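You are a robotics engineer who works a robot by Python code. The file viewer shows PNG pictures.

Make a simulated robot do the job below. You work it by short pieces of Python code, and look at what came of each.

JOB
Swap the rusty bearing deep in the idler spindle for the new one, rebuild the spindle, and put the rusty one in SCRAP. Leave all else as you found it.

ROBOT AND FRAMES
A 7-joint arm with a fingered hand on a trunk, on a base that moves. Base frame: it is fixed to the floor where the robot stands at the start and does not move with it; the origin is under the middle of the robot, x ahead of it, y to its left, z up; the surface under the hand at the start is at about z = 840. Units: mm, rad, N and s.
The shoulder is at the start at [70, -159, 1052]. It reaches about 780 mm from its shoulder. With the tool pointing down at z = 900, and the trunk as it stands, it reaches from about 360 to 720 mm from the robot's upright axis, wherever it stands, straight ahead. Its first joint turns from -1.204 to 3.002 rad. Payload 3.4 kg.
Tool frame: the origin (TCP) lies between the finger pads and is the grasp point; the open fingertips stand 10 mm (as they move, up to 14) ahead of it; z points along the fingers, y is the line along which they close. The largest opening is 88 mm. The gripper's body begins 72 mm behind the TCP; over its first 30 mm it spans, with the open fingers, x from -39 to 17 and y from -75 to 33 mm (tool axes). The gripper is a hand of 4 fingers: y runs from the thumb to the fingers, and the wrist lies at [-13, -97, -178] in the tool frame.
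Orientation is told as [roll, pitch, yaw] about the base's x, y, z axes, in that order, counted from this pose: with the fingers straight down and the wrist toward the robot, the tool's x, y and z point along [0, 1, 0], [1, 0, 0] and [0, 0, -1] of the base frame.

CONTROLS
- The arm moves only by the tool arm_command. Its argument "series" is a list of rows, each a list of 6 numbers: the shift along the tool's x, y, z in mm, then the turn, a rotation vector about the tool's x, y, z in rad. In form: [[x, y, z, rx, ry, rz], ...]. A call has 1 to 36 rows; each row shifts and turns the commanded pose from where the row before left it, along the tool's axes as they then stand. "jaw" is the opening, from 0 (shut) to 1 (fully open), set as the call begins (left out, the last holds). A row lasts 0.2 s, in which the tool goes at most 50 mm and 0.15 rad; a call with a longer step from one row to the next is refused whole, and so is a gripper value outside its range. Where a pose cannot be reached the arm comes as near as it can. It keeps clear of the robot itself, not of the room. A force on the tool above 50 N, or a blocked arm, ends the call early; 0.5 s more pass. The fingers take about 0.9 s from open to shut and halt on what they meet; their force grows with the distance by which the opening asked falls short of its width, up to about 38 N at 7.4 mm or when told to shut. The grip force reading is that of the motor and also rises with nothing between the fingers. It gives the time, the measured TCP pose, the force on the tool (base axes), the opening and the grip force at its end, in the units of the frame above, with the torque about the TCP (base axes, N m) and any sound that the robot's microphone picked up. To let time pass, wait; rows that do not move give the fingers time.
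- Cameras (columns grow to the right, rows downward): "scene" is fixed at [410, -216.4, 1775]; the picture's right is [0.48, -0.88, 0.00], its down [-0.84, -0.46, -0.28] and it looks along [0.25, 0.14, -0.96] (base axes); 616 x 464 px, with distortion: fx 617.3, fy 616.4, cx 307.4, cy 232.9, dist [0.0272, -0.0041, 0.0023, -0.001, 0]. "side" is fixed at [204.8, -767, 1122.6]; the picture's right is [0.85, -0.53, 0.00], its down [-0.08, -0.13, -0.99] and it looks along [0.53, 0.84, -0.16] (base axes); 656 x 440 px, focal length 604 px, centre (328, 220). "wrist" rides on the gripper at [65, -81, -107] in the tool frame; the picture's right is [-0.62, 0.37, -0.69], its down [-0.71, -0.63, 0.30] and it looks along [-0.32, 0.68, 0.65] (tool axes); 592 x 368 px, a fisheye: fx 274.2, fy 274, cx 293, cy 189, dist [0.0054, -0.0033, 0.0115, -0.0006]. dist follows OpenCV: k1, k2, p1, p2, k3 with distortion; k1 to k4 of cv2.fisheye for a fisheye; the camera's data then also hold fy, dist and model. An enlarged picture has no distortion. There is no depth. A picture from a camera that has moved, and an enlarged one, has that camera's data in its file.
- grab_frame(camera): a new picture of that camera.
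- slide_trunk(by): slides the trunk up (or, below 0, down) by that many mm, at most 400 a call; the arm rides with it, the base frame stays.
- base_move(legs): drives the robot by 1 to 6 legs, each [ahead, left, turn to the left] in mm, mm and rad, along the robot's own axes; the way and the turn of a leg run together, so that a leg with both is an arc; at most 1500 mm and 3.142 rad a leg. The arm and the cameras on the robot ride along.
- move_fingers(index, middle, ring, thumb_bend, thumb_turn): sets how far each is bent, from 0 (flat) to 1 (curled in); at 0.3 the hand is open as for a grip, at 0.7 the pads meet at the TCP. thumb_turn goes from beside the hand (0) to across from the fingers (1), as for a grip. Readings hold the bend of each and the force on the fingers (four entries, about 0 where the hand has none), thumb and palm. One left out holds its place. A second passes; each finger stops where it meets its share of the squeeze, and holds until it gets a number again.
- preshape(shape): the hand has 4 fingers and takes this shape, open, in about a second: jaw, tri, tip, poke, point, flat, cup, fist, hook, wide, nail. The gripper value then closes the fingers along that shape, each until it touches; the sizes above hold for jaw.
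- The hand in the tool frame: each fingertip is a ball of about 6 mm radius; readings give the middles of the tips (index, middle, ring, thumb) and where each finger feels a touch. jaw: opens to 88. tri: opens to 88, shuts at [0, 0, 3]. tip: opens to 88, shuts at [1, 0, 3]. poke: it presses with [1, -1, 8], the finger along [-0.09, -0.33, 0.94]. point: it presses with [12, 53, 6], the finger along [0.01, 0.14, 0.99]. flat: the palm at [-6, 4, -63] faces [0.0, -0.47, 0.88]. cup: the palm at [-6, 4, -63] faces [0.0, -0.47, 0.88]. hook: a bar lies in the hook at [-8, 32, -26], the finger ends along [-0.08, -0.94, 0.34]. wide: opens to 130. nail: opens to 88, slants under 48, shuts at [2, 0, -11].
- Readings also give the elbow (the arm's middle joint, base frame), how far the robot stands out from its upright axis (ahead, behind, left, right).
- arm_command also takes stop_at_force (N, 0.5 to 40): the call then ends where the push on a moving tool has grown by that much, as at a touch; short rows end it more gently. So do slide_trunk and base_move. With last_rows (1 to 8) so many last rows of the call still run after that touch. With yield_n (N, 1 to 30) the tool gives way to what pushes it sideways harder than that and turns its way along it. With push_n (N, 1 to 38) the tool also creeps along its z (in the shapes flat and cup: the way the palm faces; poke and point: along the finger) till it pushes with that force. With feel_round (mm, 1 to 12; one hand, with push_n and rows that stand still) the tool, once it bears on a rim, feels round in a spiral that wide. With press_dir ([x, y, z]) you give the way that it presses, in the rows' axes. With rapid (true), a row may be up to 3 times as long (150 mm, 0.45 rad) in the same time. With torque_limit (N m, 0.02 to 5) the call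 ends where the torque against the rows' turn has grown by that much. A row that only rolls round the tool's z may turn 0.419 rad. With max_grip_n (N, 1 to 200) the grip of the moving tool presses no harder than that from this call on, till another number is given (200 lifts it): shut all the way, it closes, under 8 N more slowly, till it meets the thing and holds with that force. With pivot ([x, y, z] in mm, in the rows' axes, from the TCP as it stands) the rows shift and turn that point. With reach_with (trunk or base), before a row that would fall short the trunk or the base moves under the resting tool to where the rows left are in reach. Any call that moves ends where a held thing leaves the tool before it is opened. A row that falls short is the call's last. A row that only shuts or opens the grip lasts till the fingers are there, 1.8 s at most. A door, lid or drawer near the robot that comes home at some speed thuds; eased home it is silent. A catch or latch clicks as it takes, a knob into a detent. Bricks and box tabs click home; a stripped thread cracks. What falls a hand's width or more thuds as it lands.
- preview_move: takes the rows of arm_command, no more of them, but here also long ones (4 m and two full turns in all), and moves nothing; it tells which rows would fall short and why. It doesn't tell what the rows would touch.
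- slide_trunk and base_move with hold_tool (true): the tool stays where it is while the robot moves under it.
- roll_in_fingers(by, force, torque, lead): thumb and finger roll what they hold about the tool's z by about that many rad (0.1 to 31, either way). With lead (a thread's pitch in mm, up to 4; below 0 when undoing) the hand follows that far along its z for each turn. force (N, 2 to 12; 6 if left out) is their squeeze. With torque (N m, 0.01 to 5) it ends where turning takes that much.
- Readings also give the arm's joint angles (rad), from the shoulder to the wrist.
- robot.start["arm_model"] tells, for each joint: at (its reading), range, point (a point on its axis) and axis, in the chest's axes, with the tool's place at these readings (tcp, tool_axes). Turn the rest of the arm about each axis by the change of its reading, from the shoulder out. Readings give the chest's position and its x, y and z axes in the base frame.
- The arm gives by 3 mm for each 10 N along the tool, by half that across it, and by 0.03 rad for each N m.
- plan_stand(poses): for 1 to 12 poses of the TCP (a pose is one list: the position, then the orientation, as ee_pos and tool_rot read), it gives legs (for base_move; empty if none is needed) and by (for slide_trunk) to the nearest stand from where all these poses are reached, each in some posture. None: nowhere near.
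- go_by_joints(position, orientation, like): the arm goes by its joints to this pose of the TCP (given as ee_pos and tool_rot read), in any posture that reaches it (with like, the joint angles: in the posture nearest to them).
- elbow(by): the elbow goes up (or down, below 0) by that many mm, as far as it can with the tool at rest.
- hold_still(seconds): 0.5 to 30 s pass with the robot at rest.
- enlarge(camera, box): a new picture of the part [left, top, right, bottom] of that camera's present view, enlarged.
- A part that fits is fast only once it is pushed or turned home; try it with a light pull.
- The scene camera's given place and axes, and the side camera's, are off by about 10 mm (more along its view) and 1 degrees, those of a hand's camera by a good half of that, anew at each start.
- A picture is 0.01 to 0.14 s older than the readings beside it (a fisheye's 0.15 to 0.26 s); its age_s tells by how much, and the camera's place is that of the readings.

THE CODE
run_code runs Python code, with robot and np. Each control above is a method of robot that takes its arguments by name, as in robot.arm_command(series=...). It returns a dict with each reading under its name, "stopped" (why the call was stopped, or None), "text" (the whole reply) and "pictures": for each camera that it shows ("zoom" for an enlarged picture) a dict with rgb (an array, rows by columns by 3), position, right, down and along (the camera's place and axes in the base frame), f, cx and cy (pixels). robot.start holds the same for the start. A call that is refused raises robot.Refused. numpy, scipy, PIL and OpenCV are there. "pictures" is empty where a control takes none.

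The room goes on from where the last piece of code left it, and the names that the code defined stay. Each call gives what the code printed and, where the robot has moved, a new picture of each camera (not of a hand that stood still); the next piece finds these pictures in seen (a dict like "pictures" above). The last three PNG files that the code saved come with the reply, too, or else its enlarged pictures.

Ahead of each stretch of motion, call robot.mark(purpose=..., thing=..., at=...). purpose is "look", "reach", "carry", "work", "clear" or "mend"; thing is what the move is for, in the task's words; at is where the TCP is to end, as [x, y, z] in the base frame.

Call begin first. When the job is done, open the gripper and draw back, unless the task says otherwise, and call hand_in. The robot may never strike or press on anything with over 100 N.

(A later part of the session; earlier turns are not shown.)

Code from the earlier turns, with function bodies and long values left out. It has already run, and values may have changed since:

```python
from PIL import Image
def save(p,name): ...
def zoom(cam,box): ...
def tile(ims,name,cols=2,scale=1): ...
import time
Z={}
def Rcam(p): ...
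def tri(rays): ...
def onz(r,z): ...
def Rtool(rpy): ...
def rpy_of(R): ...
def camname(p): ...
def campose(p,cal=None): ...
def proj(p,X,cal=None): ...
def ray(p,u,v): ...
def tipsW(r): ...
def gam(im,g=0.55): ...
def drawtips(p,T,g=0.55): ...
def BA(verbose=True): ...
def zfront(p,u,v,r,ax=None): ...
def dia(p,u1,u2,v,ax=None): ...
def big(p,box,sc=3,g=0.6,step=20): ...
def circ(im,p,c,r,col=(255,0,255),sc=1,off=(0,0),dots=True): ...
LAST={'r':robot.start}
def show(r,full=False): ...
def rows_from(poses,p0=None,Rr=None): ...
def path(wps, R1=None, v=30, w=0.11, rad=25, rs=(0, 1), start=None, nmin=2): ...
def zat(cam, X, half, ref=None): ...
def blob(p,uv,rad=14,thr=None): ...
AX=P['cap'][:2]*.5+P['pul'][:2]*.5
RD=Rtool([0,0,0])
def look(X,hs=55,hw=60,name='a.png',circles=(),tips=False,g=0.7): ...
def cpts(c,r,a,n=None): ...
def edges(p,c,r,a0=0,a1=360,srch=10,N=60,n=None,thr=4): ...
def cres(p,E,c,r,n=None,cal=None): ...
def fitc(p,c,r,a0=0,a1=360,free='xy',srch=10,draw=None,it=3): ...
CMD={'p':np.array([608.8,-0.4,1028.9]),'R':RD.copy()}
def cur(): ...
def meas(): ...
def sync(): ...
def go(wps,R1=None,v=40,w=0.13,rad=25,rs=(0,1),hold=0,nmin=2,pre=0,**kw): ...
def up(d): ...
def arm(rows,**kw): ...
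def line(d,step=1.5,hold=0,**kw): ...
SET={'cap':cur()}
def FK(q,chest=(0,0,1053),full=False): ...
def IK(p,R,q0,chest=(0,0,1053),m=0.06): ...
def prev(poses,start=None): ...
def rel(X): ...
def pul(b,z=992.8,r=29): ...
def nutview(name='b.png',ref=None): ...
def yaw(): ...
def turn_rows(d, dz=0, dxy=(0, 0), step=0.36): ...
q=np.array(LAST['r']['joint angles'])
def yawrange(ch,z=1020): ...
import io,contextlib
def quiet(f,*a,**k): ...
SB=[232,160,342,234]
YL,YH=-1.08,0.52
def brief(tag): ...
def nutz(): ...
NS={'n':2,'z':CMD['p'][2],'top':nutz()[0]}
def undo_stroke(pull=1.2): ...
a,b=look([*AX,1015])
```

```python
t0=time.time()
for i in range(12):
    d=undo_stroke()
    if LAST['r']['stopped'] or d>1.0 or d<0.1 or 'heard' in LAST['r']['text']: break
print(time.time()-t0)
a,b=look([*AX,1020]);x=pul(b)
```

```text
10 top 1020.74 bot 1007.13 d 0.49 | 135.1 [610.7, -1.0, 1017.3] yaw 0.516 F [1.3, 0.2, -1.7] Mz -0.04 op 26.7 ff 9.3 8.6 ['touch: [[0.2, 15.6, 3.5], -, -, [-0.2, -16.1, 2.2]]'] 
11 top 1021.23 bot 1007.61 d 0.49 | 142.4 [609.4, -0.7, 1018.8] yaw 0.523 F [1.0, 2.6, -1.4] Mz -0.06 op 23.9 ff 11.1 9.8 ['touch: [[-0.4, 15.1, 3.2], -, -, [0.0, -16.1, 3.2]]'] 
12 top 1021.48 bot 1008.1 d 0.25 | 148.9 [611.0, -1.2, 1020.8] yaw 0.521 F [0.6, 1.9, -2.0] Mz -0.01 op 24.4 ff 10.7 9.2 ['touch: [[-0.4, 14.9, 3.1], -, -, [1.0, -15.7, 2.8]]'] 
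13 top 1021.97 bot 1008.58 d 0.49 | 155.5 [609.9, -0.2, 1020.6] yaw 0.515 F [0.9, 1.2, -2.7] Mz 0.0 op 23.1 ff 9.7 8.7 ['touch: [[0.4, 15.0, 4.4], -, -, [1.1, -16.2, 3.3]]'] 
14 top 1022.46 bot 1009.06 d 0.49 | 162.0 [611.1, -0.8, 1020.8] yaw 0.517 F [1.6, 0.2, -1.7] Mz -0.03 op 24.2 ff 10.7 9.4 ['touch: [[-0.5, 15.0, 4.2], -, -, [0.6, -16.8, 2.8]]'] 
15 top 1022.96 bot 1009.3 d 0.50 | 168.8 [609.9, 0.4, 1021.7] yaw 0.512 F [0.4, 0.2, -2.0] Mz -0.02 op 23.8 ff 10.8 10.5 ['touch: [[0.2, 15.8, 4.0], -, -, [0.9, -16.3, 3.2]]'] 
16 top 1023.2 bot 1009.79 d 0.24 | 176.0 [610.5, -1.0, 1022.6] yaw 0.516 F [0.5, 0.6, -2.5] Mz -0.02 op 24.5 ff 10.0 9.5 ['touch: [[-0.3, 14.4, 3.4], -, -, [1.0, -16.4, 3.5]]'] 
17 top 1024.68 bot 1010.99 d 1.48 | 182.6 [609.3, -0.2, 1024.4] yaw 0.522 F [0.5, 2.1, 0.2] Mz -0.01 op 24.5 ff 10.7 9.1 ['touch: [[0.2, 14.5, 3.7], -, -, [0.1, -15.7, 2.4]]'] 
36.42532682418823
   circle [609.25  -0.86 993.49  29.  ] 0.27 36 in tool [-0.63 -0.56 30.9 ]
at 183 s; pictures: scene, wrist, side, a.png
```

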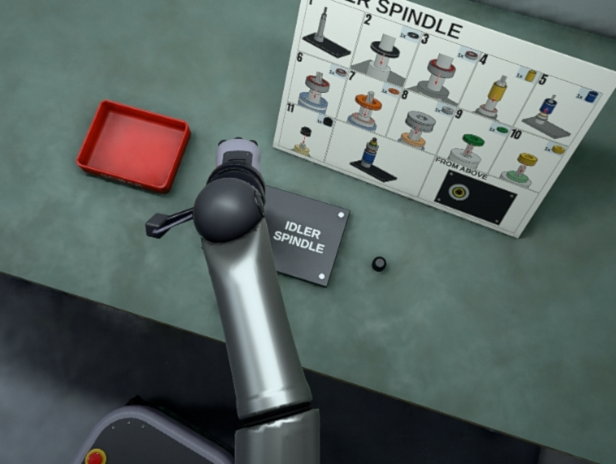

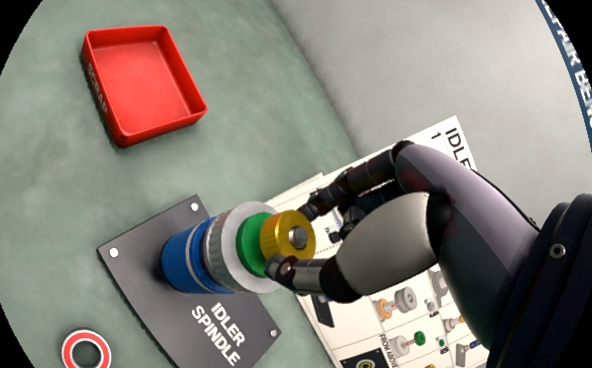

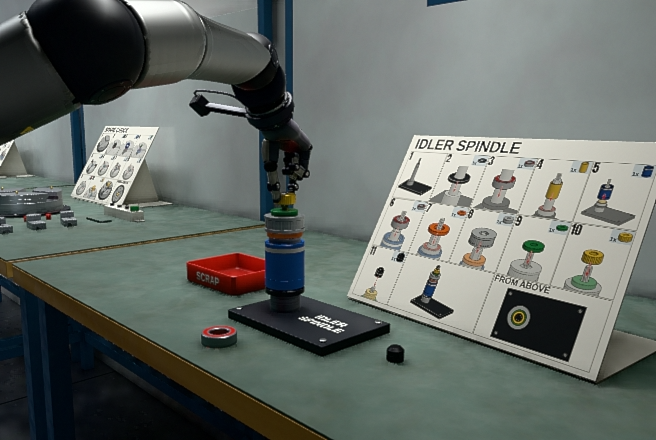

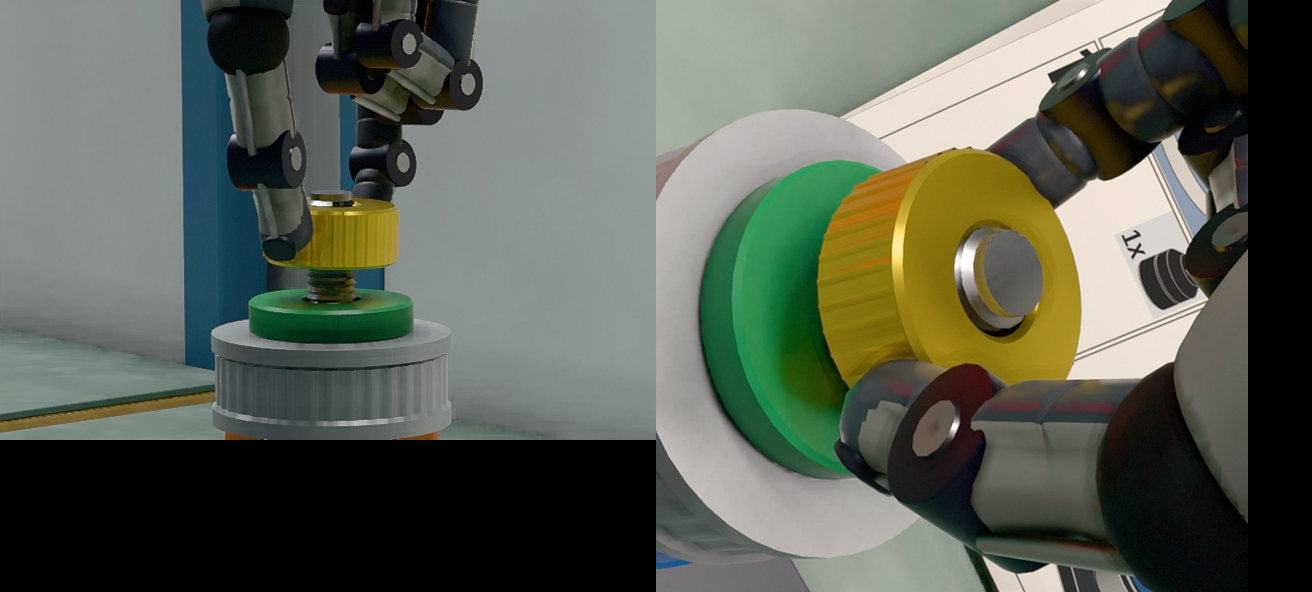

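```python
print(CMD['p']);Z['nut_free']=(a,b);NUTFREE=(cur(),meas())
robot.mark(purpose='carry',thing='knurled nut',at=[655,-280,854])
r=line([0,0,22],step=3,stop_at_force=5)
a,b=look([*AX,1030]);x=pul(b)
```

```text
[ 610.85    0.01 1021.33]
t184.6 pos[610.4, -2.4, 1045.4] rot[0.003, -0.003, 0.519] F[-0.9, 0.1, -1.2] M[-0.02, -0.04, 0.0] open24.5 g10.1 ff[9.8, 0.0, 0.0, 0.1, 9.5, 0.1] stop:None
   | touch: [[-0.3, 14.7, 3.7], -, -, [-1.2, -16.4, 1.3]]
   | joints allow a turn about the tool's z of: [1.571, 0.0]
   cmd [ 610.85    0.01 1043.33] err [-0.45 -2.41  2.07] rot err [ 4.1 -1.1 -1. ]
   circle [609.44  -1.28 994.58  29.  ] 0.33 36 in tool [ 1.3  -0.43 50.82]
at 185 s; pictures: scene, wrist, side, a.png
```

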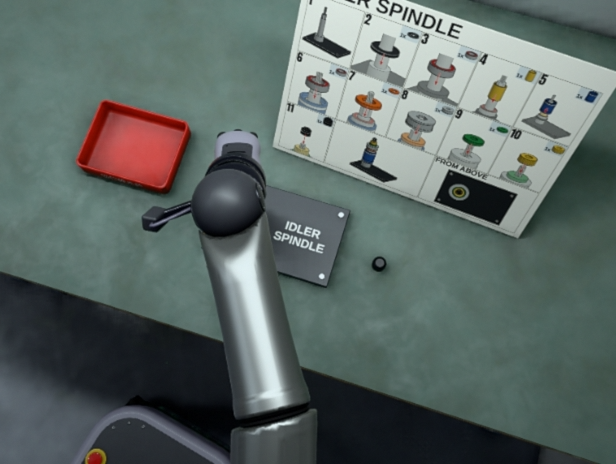

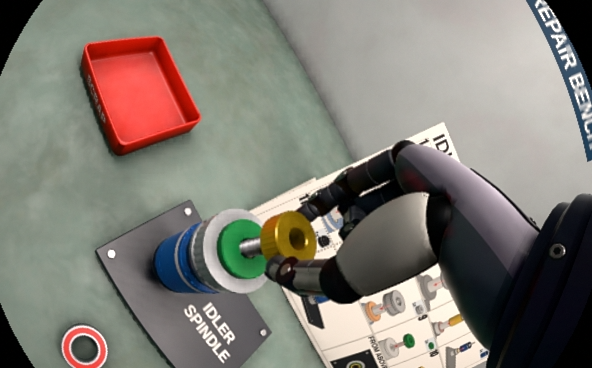

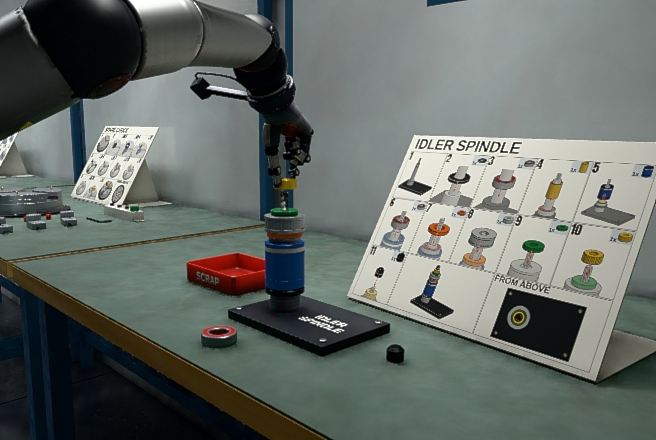

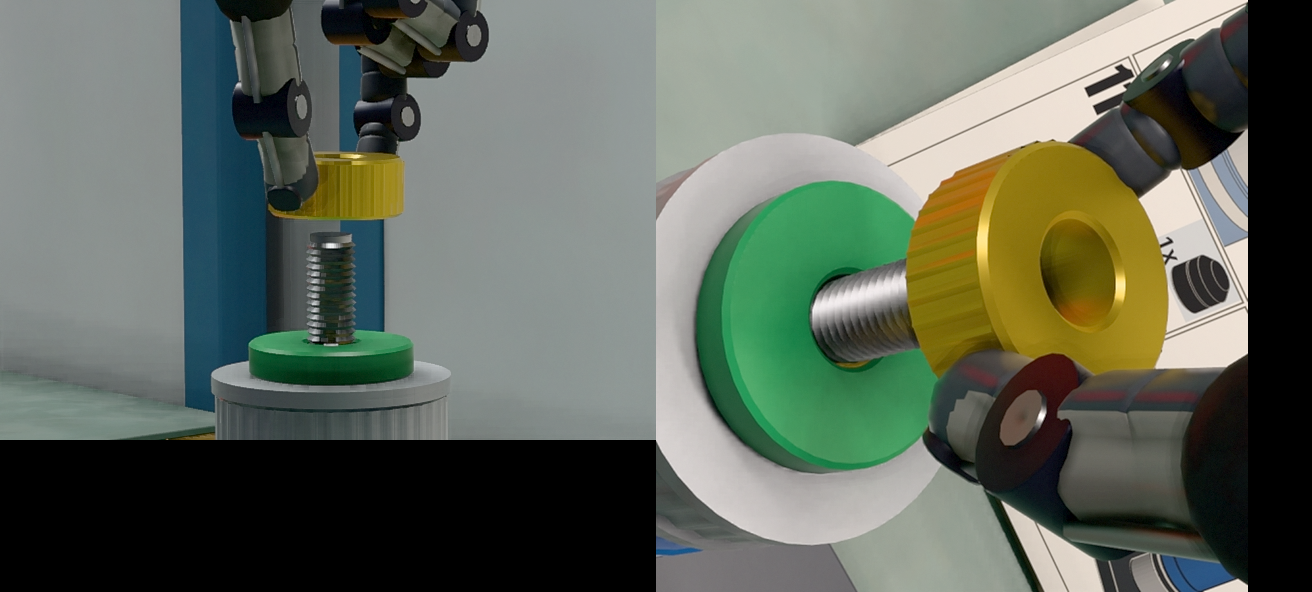

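```python
Z['nut_above']=(a,b)
RP=Rtool([0,0,-0.3])
r=go([[612,-3,1068],[635,-140,1045],[655,-280,930],[655,-280,860]],RP,v=42,rad=[15,70,50])
r=line([0,0,-12],step=1.2,stop_at_force=2.5)
SET['nut']=cur()
a,b=look([655,-280,850]);Z['nut_set']=b
```

```text
t187.9 pos[653.7, -279.5, 861.4] rot[0.002, 0.001, -0.302] F[-0.4, -0.5, -1.5] M[0.0, 0.03, 0.0] open24.0 g10.0 ff[9.3, 0.1, 0.1, 0.1, 9.2, 0.0] stop:None
   | touch: [[0.4, 15.1, 4.8], -, -, [-0.5, -16.7, 2.1]]
   | joints allow a turn about the tool's z of: [1.222, -0.349]
   cmd [ 655. -280.  860.] err [-1.3  0.5  1.4] rot err [ 2.2  0.4 -2. ]
t190.6 pos[653.8, -281.0, 853.6] rot[0.002, 0.001, -0.302] F[-0.4, 0.6, 0.8] M[-0.01, -0.03, 0.0] open24.0 g10.4 ff[9.7, 0.0, 0.0, 0.0, 9.5, 0.0] stop:stopped in row 10: the force on the tool changed by as much as was asked; the commanded pose now lies on the row's line, as far along as the tool got
   | touch: [[0.6, 14.0, 4.4], -, -, [0.1, -17.6, 2.5]]
   | joints allow a turn about the tool's z of: [1.222, -0.349]
   | stopped in row 10: the force on the tool changed by as much as was asked; the commanded pose now lies on the row's line, as far along as the tool got
   cmd (on line) [ 655.  -280.   853.6] off 1.6
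at 191 s; pictures: scene, wrist, side, a.png
```

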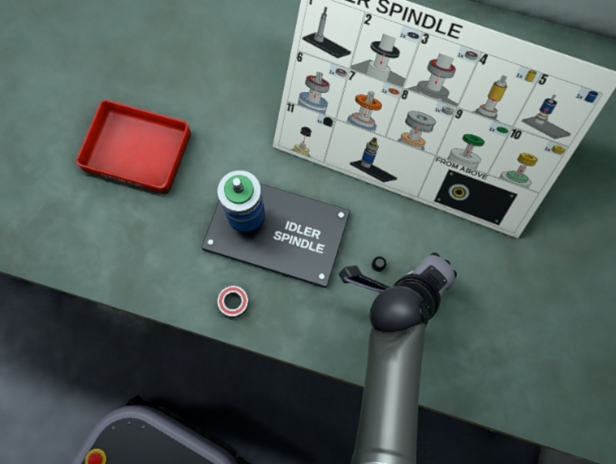

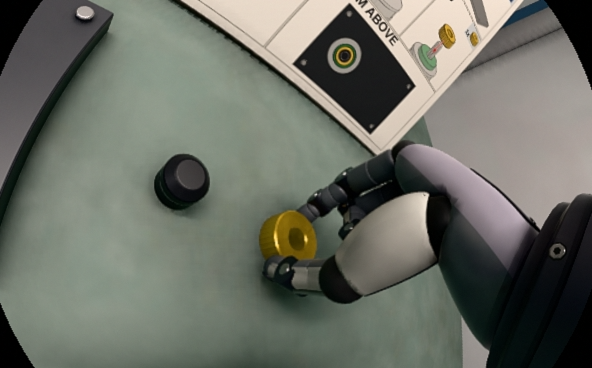

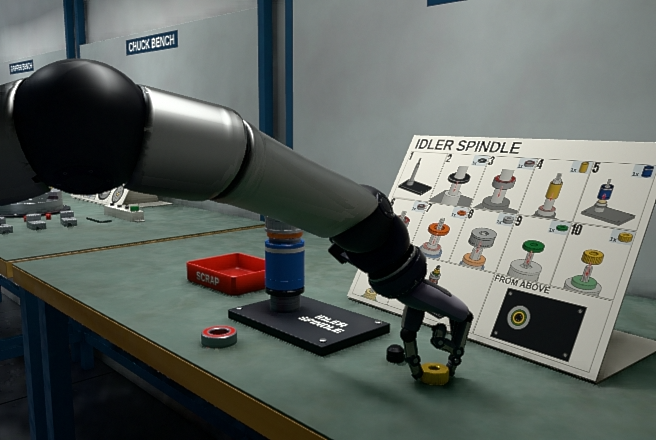

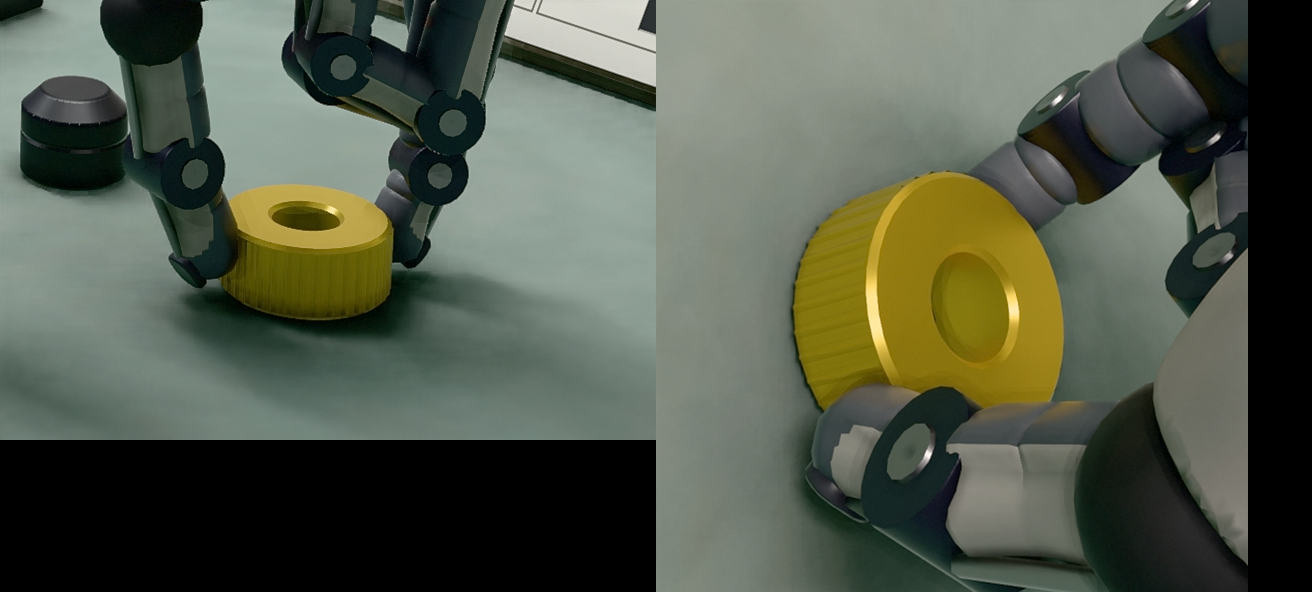

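```python
robot.mark(purpose='clear',thing='knurled nut',at=[655,-280,900])
r=arm([[0]*6],jaw=0.52)
robot.mark(purpose='reach',thing='green washer',at=[609.5,0,1003])
r=go([[655,-280,930],[630,-130,1060],[610,0,1075],[610,0,1055]],RD,v=42,rad=[50,60,15])
r=show(robot.preshape(shape='tri'));print(r['fingertips'],r['bend'])
a,b=look([*AX,1030],hs=75,hw=80,tips=True);x=pul(b)
```

```text
t191.9 pos[653.9, -281.0, 853.1] rot[0.002, 0.001, -0.302] F[0.2, -0.7, -0.8] M[0.02, 0.01, -0.01] open46.1 g0.0 ff[0.1, 0.1, 0.0, 0.0, 0.0, 0.1] stop:None
   | mean force: [0.12, 0.09, 0.54]
   | joints allow a turn about the tool's z of: [1.222, -0.349]
   cmd [ 655.  -280.   853.6] err [-1.1 -1.  -0.5] rot err [ 2.2  0.4 -2. ]
t195.2 pos[608.6, -0.2, 1054.6] rot[0.0, -0.002, -0.005] F[-0.4, -0.6, -0.2] M[-0.01, -0.02, 0.0] open46.0 g0.1 ff[0.0, 0.1, 0.0, 0.0, 0.0, 0.1] stop:None
   | joints allow a turn about the tool's z of: [1.047, -0.524]
   cmd [ 610.    0. 1055.] err [-1.4 -0.2 -0.4] rot err [-0. -2. -5.]
t196.1 pos[608.5, -0.5, 1054.8] rot[0.0, -0.002, -0.007] F[0.3, -0.5, 0.5] M[0.0, 0.01, 0.05] open77.5 g0.1 ff[0.0, 0.0, 0.0, 0.0, 0.1, 0.1] stop:None
[[6.5, 49.0, 2.0], [-7.2, 45.2, 3.2], [-21.0, -6.3, -47.0], [0.6, -49.1, 1.4]] [0.32, 0.34, 0.95, 0.36, 0.98]
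   circle [609.77   0.67 992.59  29.  ] 0.21 55 in tool [ 1.18  1.14 62.22]
at 197 s; pictures: scene, wrist, side, a.png
```

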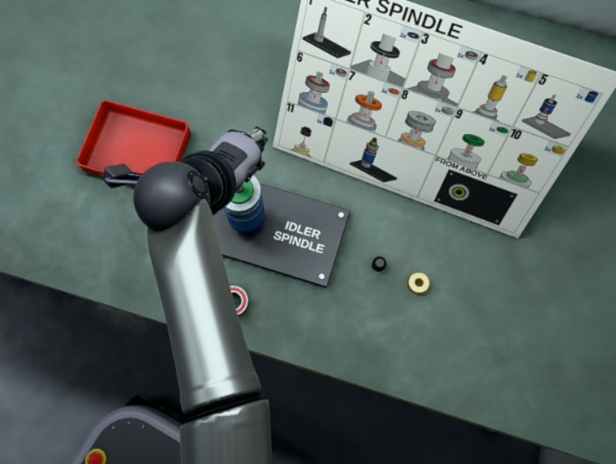

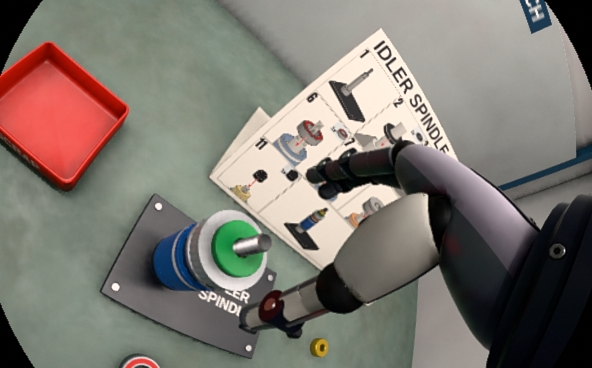

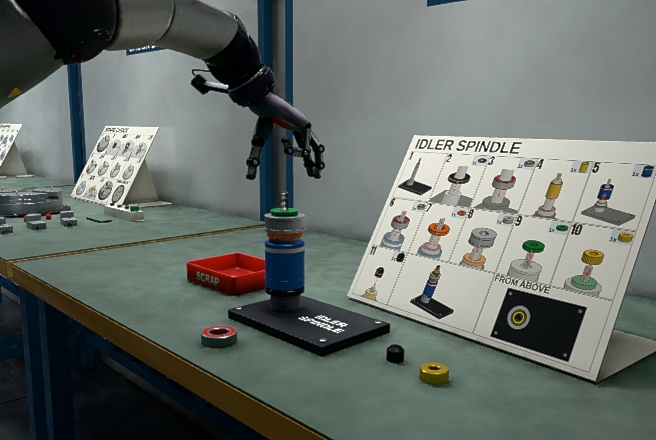

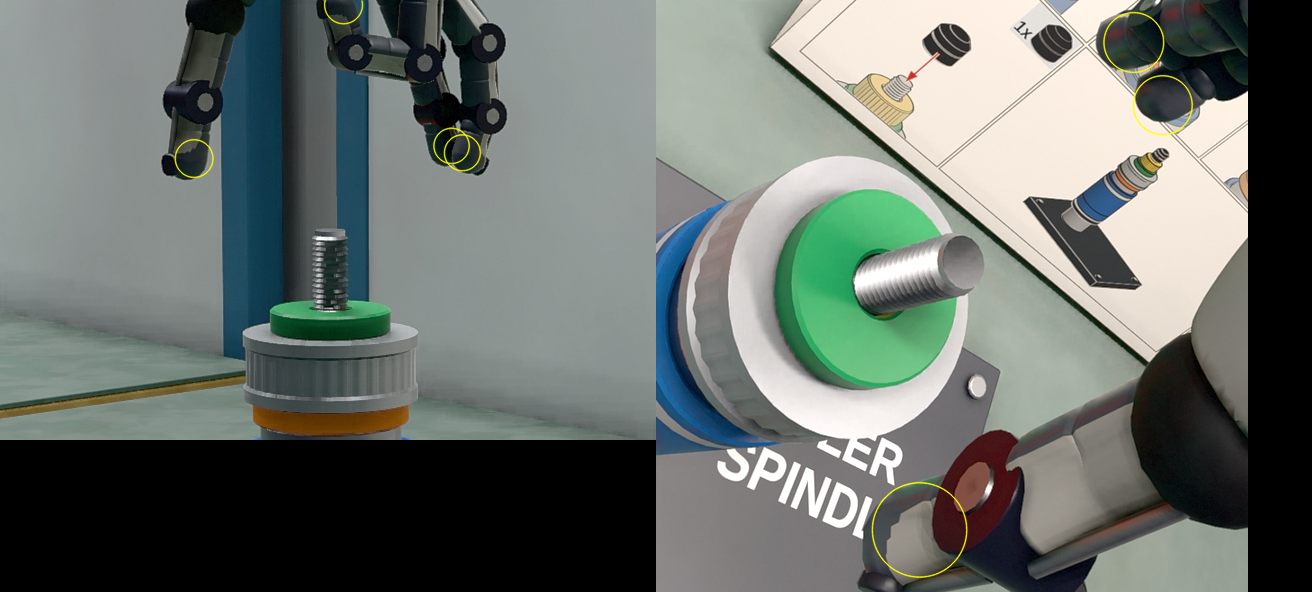

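```python
r=go([CMD['p']+[0.4,1.0,-50.7]],v=14,jaw=0.6);print(r['fingertips'])
a,b=look([*AX,1005],hs=55,hw=70);x=pul(b)
Image.fromarray(big(a,(150,130,520,330),3)).save('b.png')
```

```text
t200.3 pos[608.6, -0.8, 1002.2] rot[0.0, 0.0, -0.007] F[-0.8, 0.0, 0.3] M[0.01, 0.01, -0.03] open53.8 g0.1 ff[0.1, 0.0, 0.0, 0.1, 0.0, 0.0] stop:None
   | joints allow a turn about the tool's z of: [1.222, -0.524]
   cmd [ 610.4    1.  1004.3] err [-1.8 -1.8 -2.1] rot err [ 0. -0. -7.]
[[7.4, 31.9, 4.1], [-8.3, 32.6, 2.6], [-21.0, -6.3, -47.0], [-0.2, -31.9, 2.7]]
   circle [610.2   -0.24 988.35  29.  ] 0.41 48 in tool [ 0.58  1.6  13.85]
at 200 s; pictures: scene, wrist, side, a.png, b.png
```

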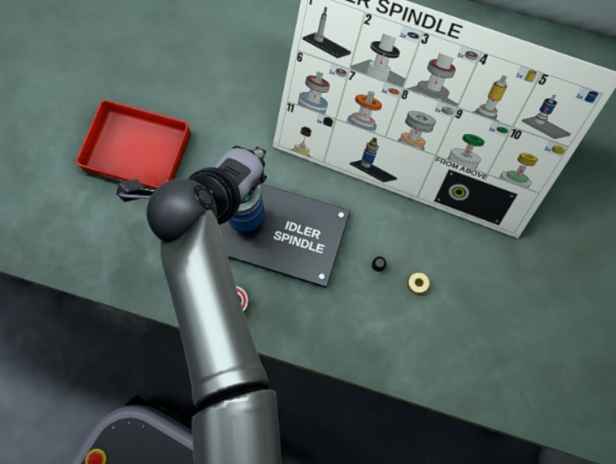

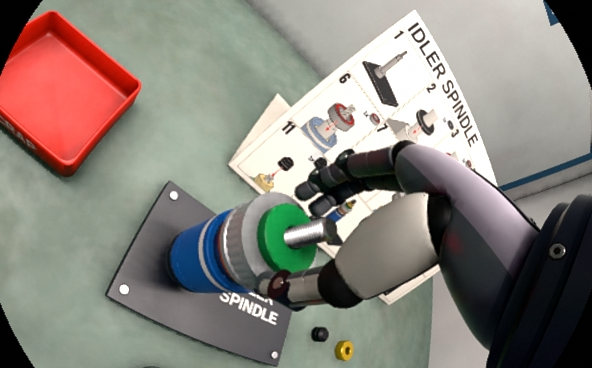

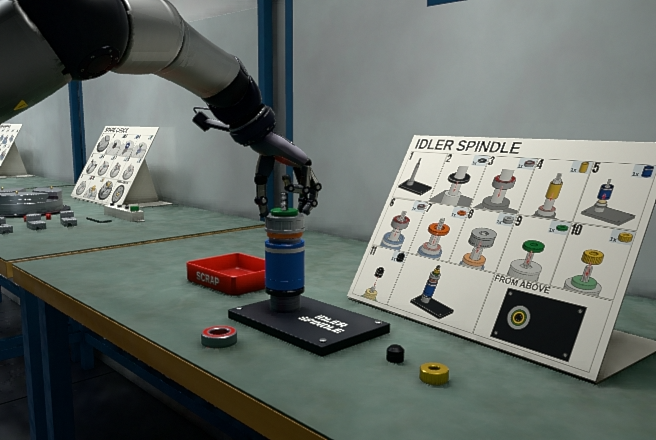

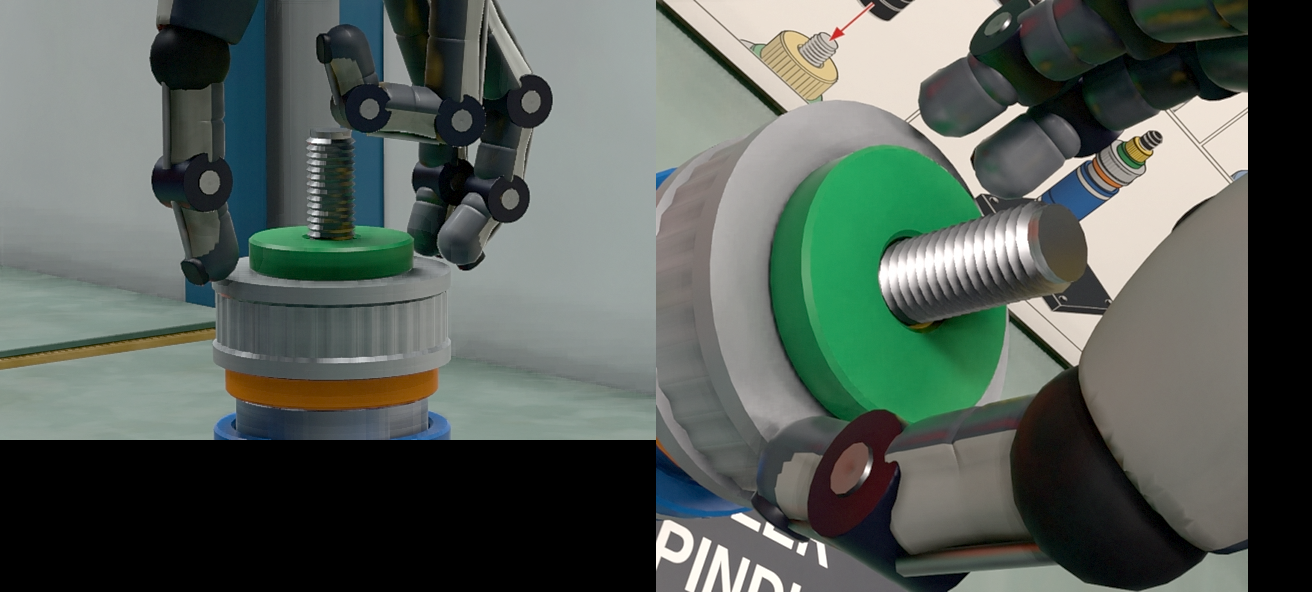

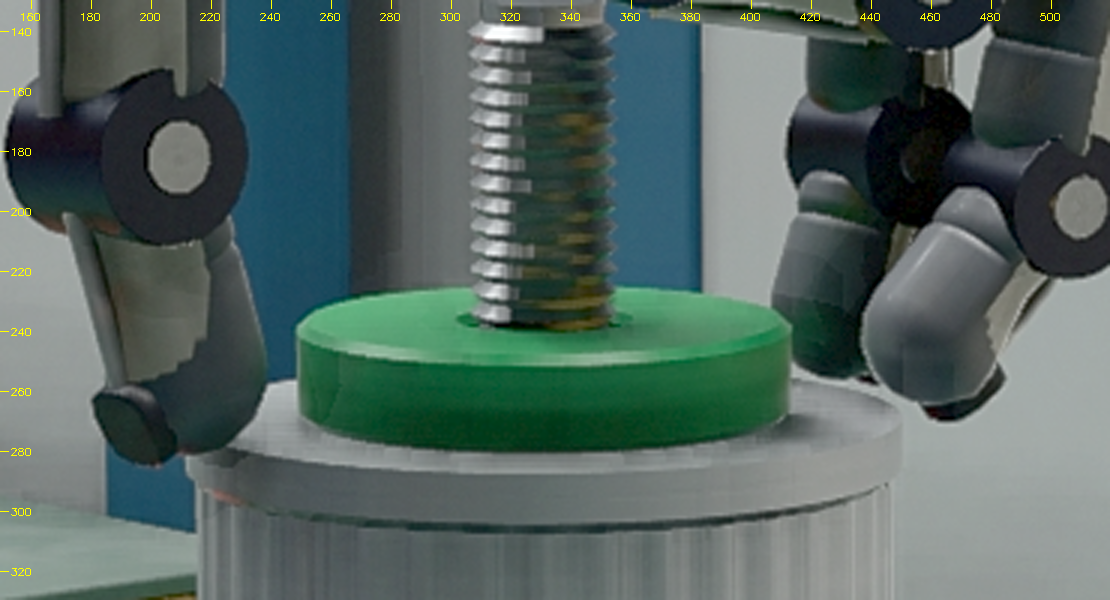

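```python
r=arm([[0,0.3,-0.7,0,0,0],[0]*6,[0]*6,[0]*6,[0]*6,[0]*6],jaw=0,max_grip_n=10)
a,b=look([*AX,1005],hs=55,hw=70,name='b.png');GRIP={'green':(cur(),meas(),b)}
robot.mark(purpose='carry',thing='green washer',at=[660,-355,850])
r=line([0,0,38],step=4,stop_at_force=5)
a,b=look([*AX,1025],hs=55,hw=70);x=pul(b)
```

```text
t202.2 pos[611.2, -0.5, 1003.3] rot[0.0, -0.002, -0.007] F[0.6, 0.0, -0.1] M[-0.01, 0.0, -0.03] open38.5 g10.0 ff[4.4, 3.7, 0.1, 0.0, 8.0, 0.0] stop:None
   | mean force: [0.02, 0.18, 0.19]
   | touch: [[4.9, 27.8, 9.6], [-3.5, 27.3, 10.7], -, [-5.5, -29.2, 8.8]]
   | joints allow a turn about the tool's z of: [1.222, -0.524]
   cmd [ 610.7    1.  1005. ] err [ 0.5 -1.5 -1.7] rot err [-0. -2. -7.]
t203.8 pos[609.3, -0.5, 1017.5] rot[0.002, -0.003, -0.006] F[-1.6, 0.2, 1.5] M[0.03, -0.01, 0.02] open21.1 g9.7 ff[0.0, 0.1, 0.0, 0.0, 3.0, 0.1] stop:stopped in row 6: the force on the tool changed by as much as was asked; the commanded pose now lies on the row's line, as far along as the tool got
   | touch: [-, -, -, [0.1, -5.6, 0.9]]
   | joints allow a turn about the tool's z of: [1.222, -0.524]
   | stopped in row 6: the force on the tool changed by as much as was asked; the commanded pose now lies on the row's line, as far along as the tool got
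   cmd (on line) [ 610.7    1.  1017.5] off 2.1
   circle [608.86  -1.22 993.01  29.  ] 0.41 44 in tool [-0.77 -0.51 24.48]
at 204 s; pictures: scene, wrist, side, b.png, a.png
```

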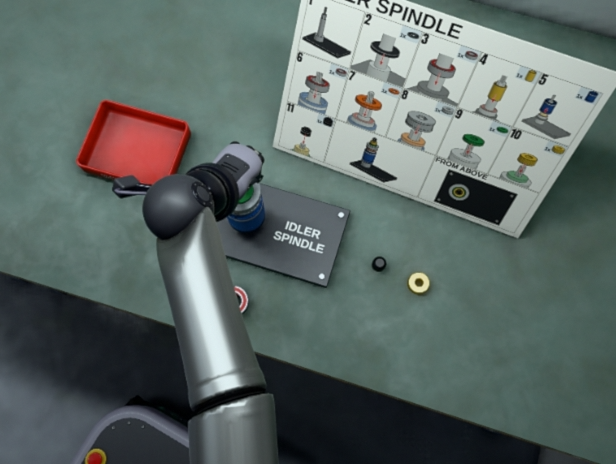

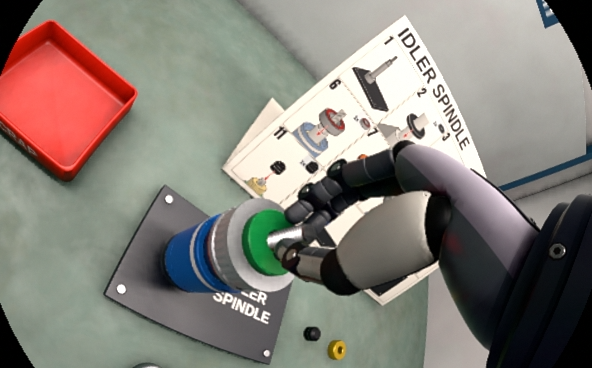

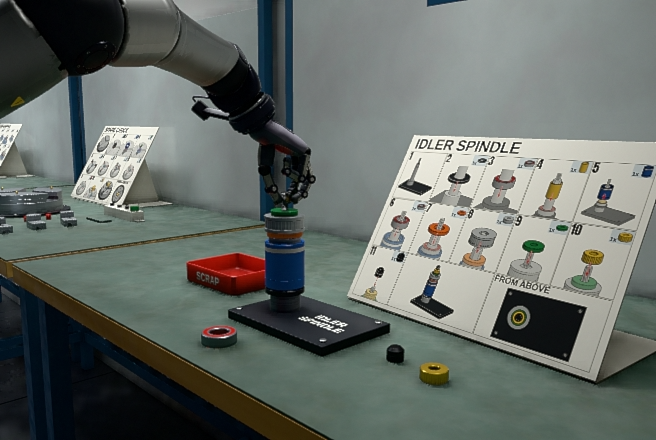

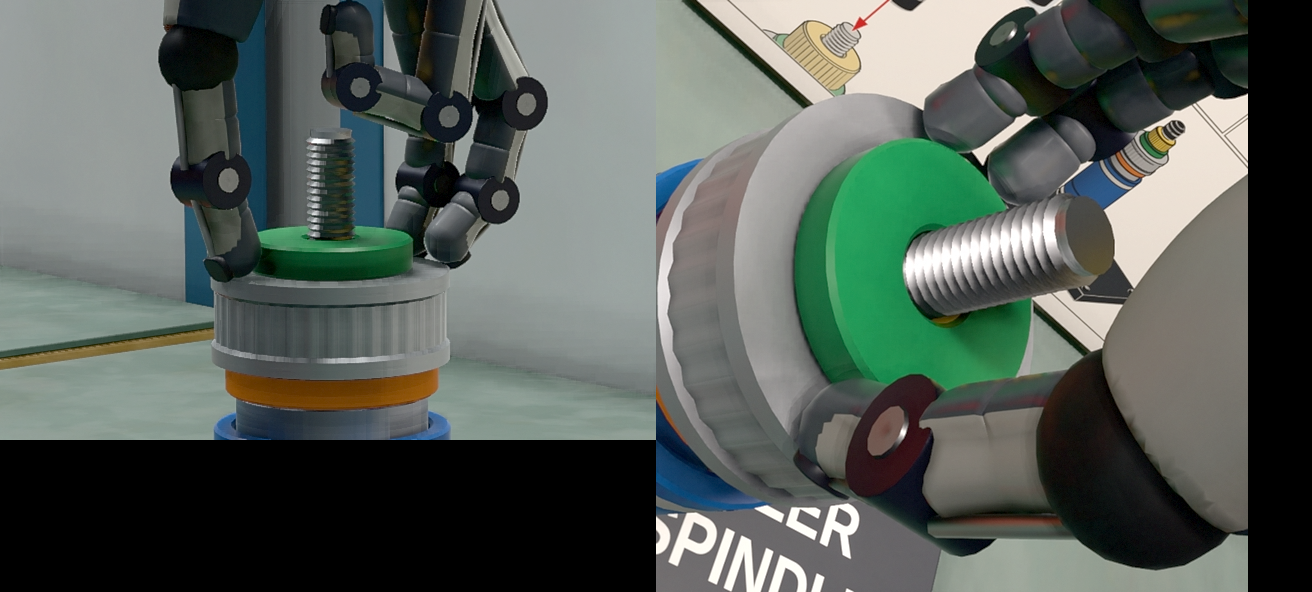

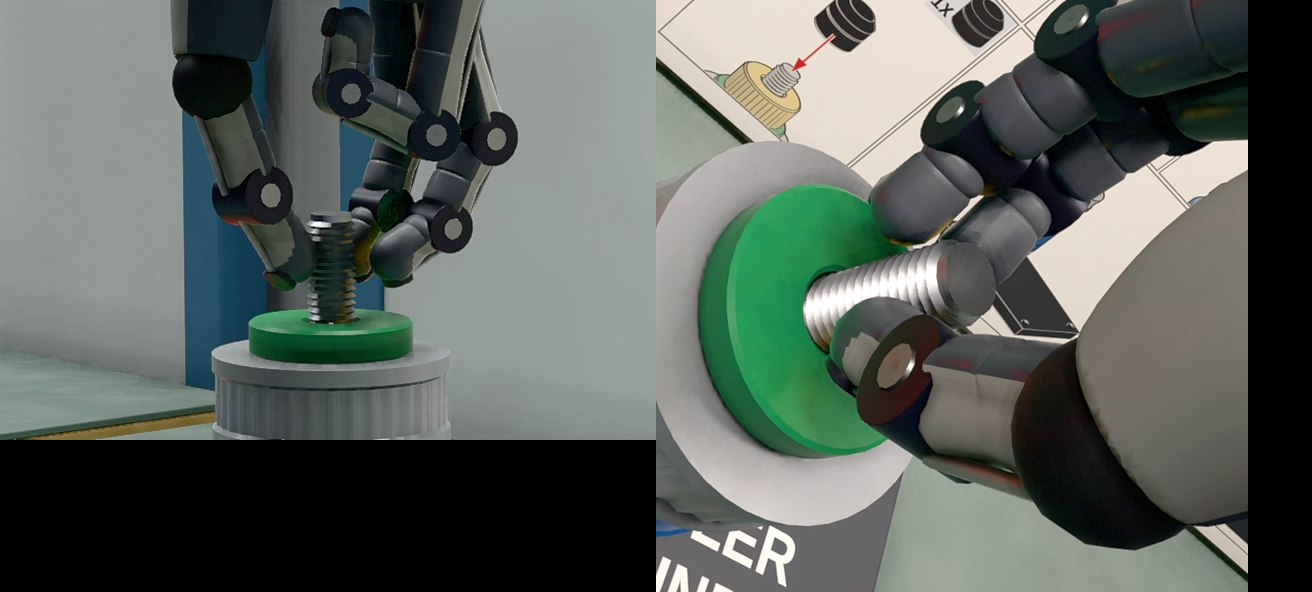

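```python
robot.mark(purpose='mend',thing='pulley with the green washer on it',at=[609.5,0,986.5])
p1=CMD['p']+[-0.3,-0.7,-30]
r=go([p1],v=10,pre=3,jaw=0.88);print(r['fingertips'])
a,b=look([*AX,990],hs=62,hw=80);x=pul(b)
```

```text
t206.4 pos[609.2, -0.2, 987.2] rot[-0.001, -0.001, -0.007] F[-0.5, 0.4, 0.3] M[0.0, -0.06, 0.01] open77.7 g0.1 ff[0.1, 0.1, 0.1, 0.0, 0.0, 0.0] stop:None
   | joints allow a turn about the tool's z of: [1.222, -0.698]
   cmd [610.4   0.3 987.5] err [-1.2 -0.5 -0.3] rot err [-1. -1. -7.]
[[7.4, 44.9, 2.8], [-6.9, 44.7, 2.7], [-21.3, -5.6, -47.3], [0.5, -44.3, 3.3]]
   circle [610.74  -0.73 992.59  29.  ] 0.41 46 in tool [-0.52  1.55 -5.39]
at 206 s; pictures: scene, wrist, side, a.png
```

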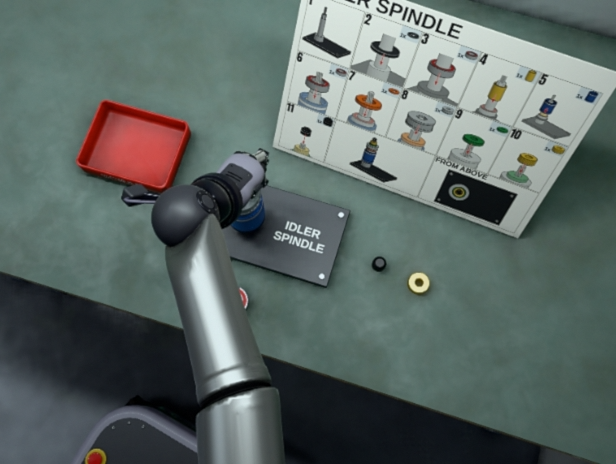

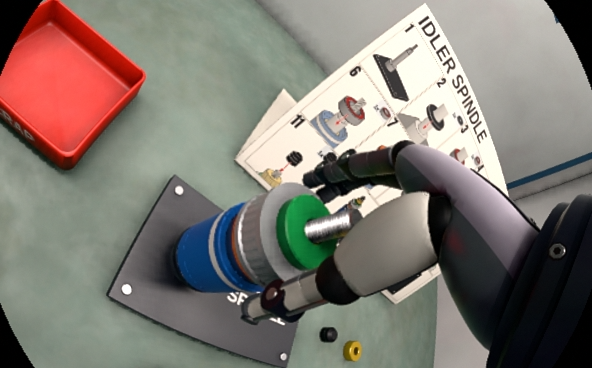

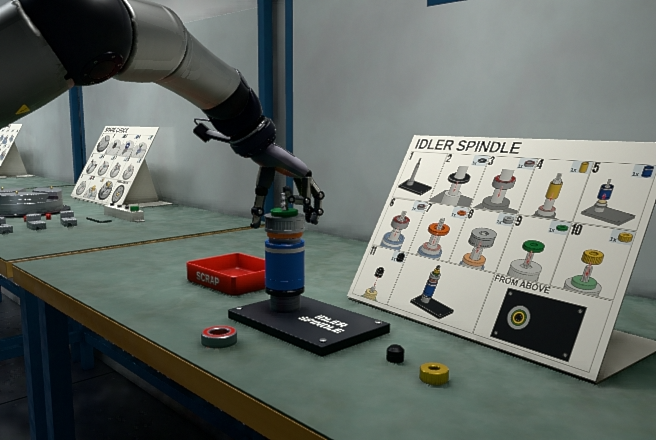

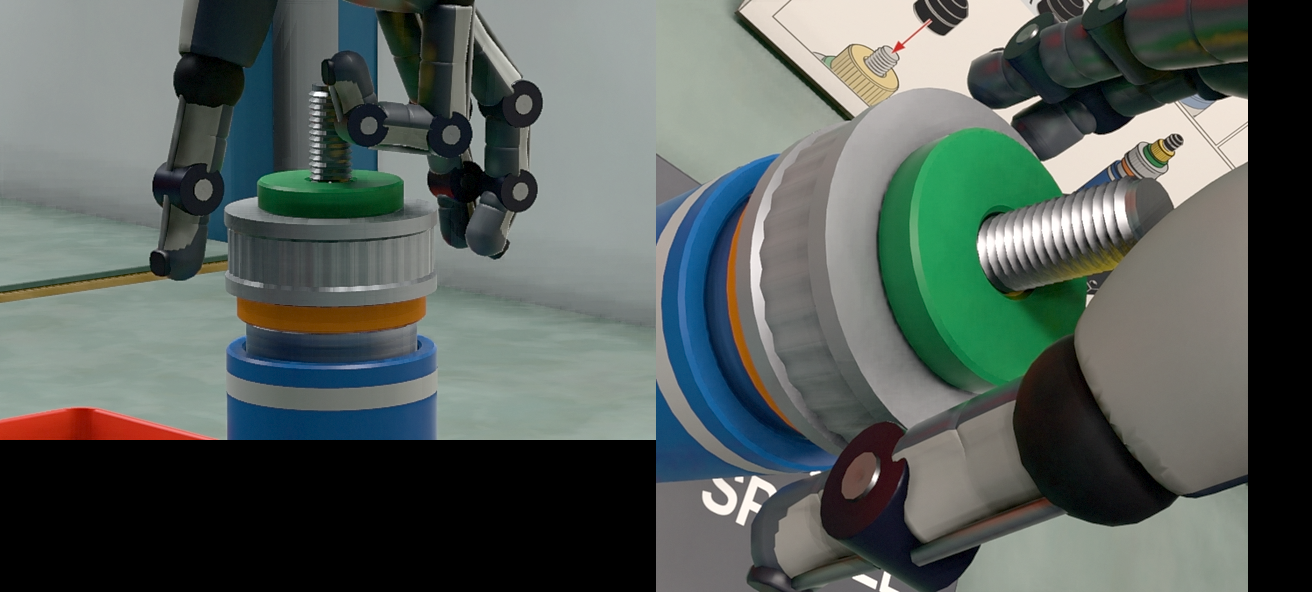

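```python
r=arm([[0]*6],jaw=0,max_grip_n=14)
a,b=look([*AX,990],hs=62,hw=80,name='b.png');x=pul(b);GRIP['pulley']=(cur(),meas(),a,b)
tt=[l for l in r['text'].split('\n') if l.startswith('touch')]
```

```text
t208.0 pos[609.3, -0.3, 987.0] rot[-0.001, -0.001, -0.007] F[1.1, -1.2, 0.5] M[0.0, 0.0, -0.02] open51.0 g14.1 ff[6.1, 5.3, 0.0, 0.0, 10.9, 0.0] stop:None
   | mean force: [0.42, -0.15, 0.02]
   | touch: [[7.3, 28.1, 2.8], [-7.6, 27.0, 3.1], -, [-0.5, -29.0, 2.6]]
   | joints allow a turn about the tool's z of: [1.222, -0.698]
   cmd [610.4   0.3 987.5] err [-1.1 -0.6 -0.5] rot err [-1. -1. -7.]
   circle [610.52  -0.66 993.44  29.  ] 0.4 45 in tool [-0.36  1.23 -6.44]
at 208 s; pictures: scene, wrist, side, b.png
```

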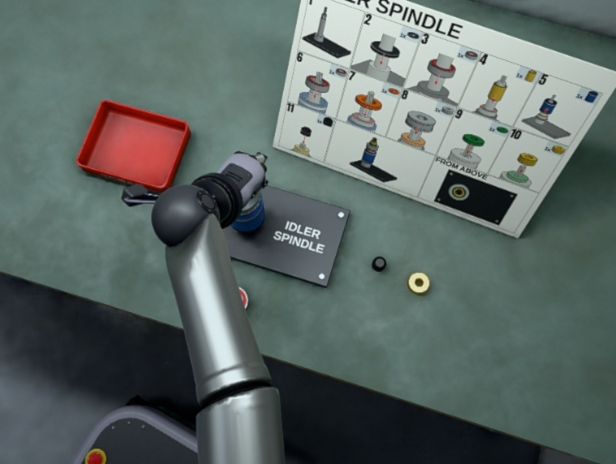

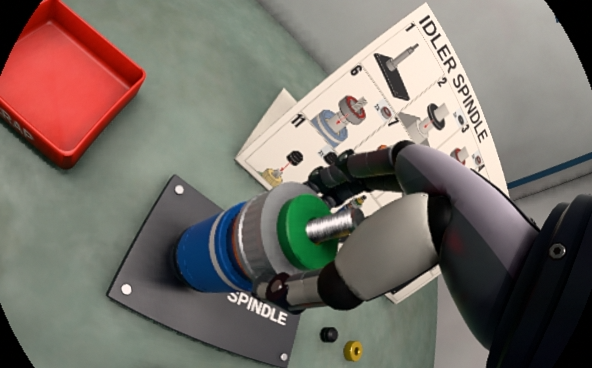

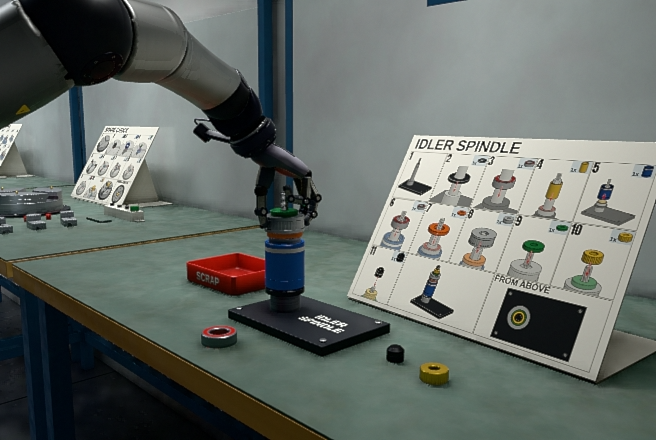

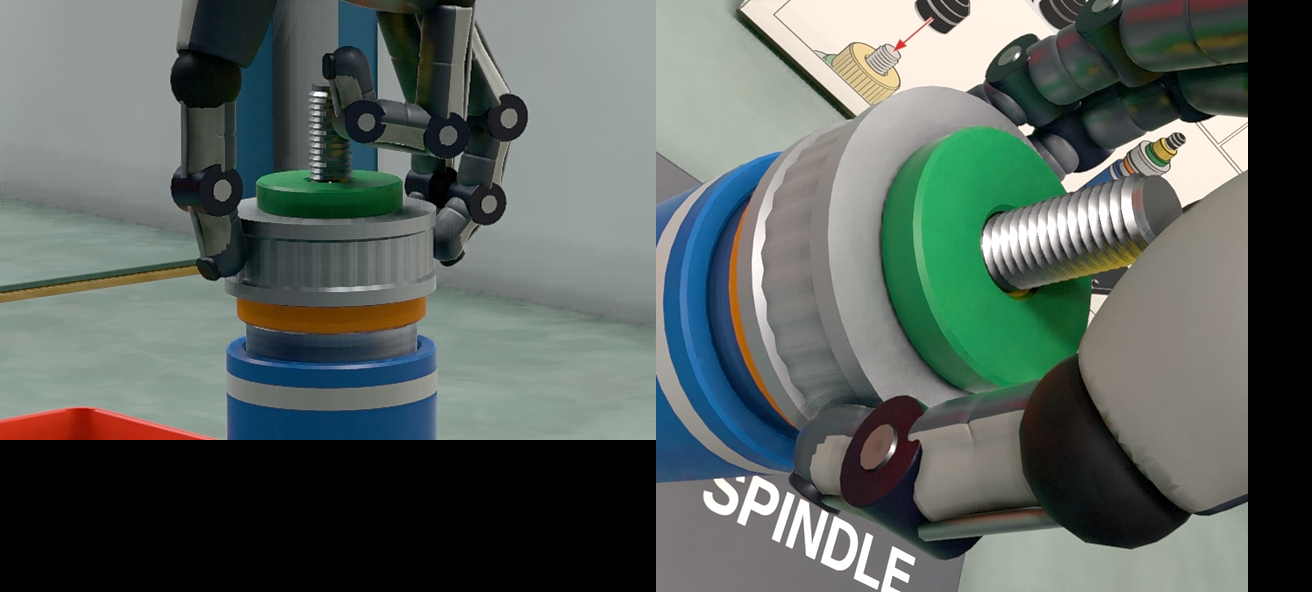

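```python
robot.mark(purpose='carry',thing='pulley with the green washer on it',at=[560,-240,856])
r=line([0,0,64],step=4.5,stop_at_force=9)
a,b=look([*AX,1015],hs=62,hw=80);Z['pul_above']=(a,b,cur(),meas())
s=zat('side',[*AX,990],55);Image.fromarray(big(s,(200,60,470,380),4)).save('b.png');Z['s_hex']=s
```

```text
t211.6 pos[609.3, -1.0, 1052.0] rot[0.0, -0.001, -0.006] F[0.1, -0.8, -2.9] M[0.0, 0.01, 0.0] open49.8 g14.0 ff[6.9, 6.6, 0.1, 0.0, 13.4, 0.1] stop:None
   | touch: [[6.4, 27.2, 3.8], [-6.4, 27.3, 3.3], -, [1.7, -28.6, 2.3]]
   | joints allow a turn about the tool's z of: [1.047, -0.524]
   cmd [ 610.4    0.3 1051.5] err [-1.1 -1.3  0.5] rot err [-0. -1. -6.]
at 212 s; pictures: scene, wrist, side, a.png, b.png
```

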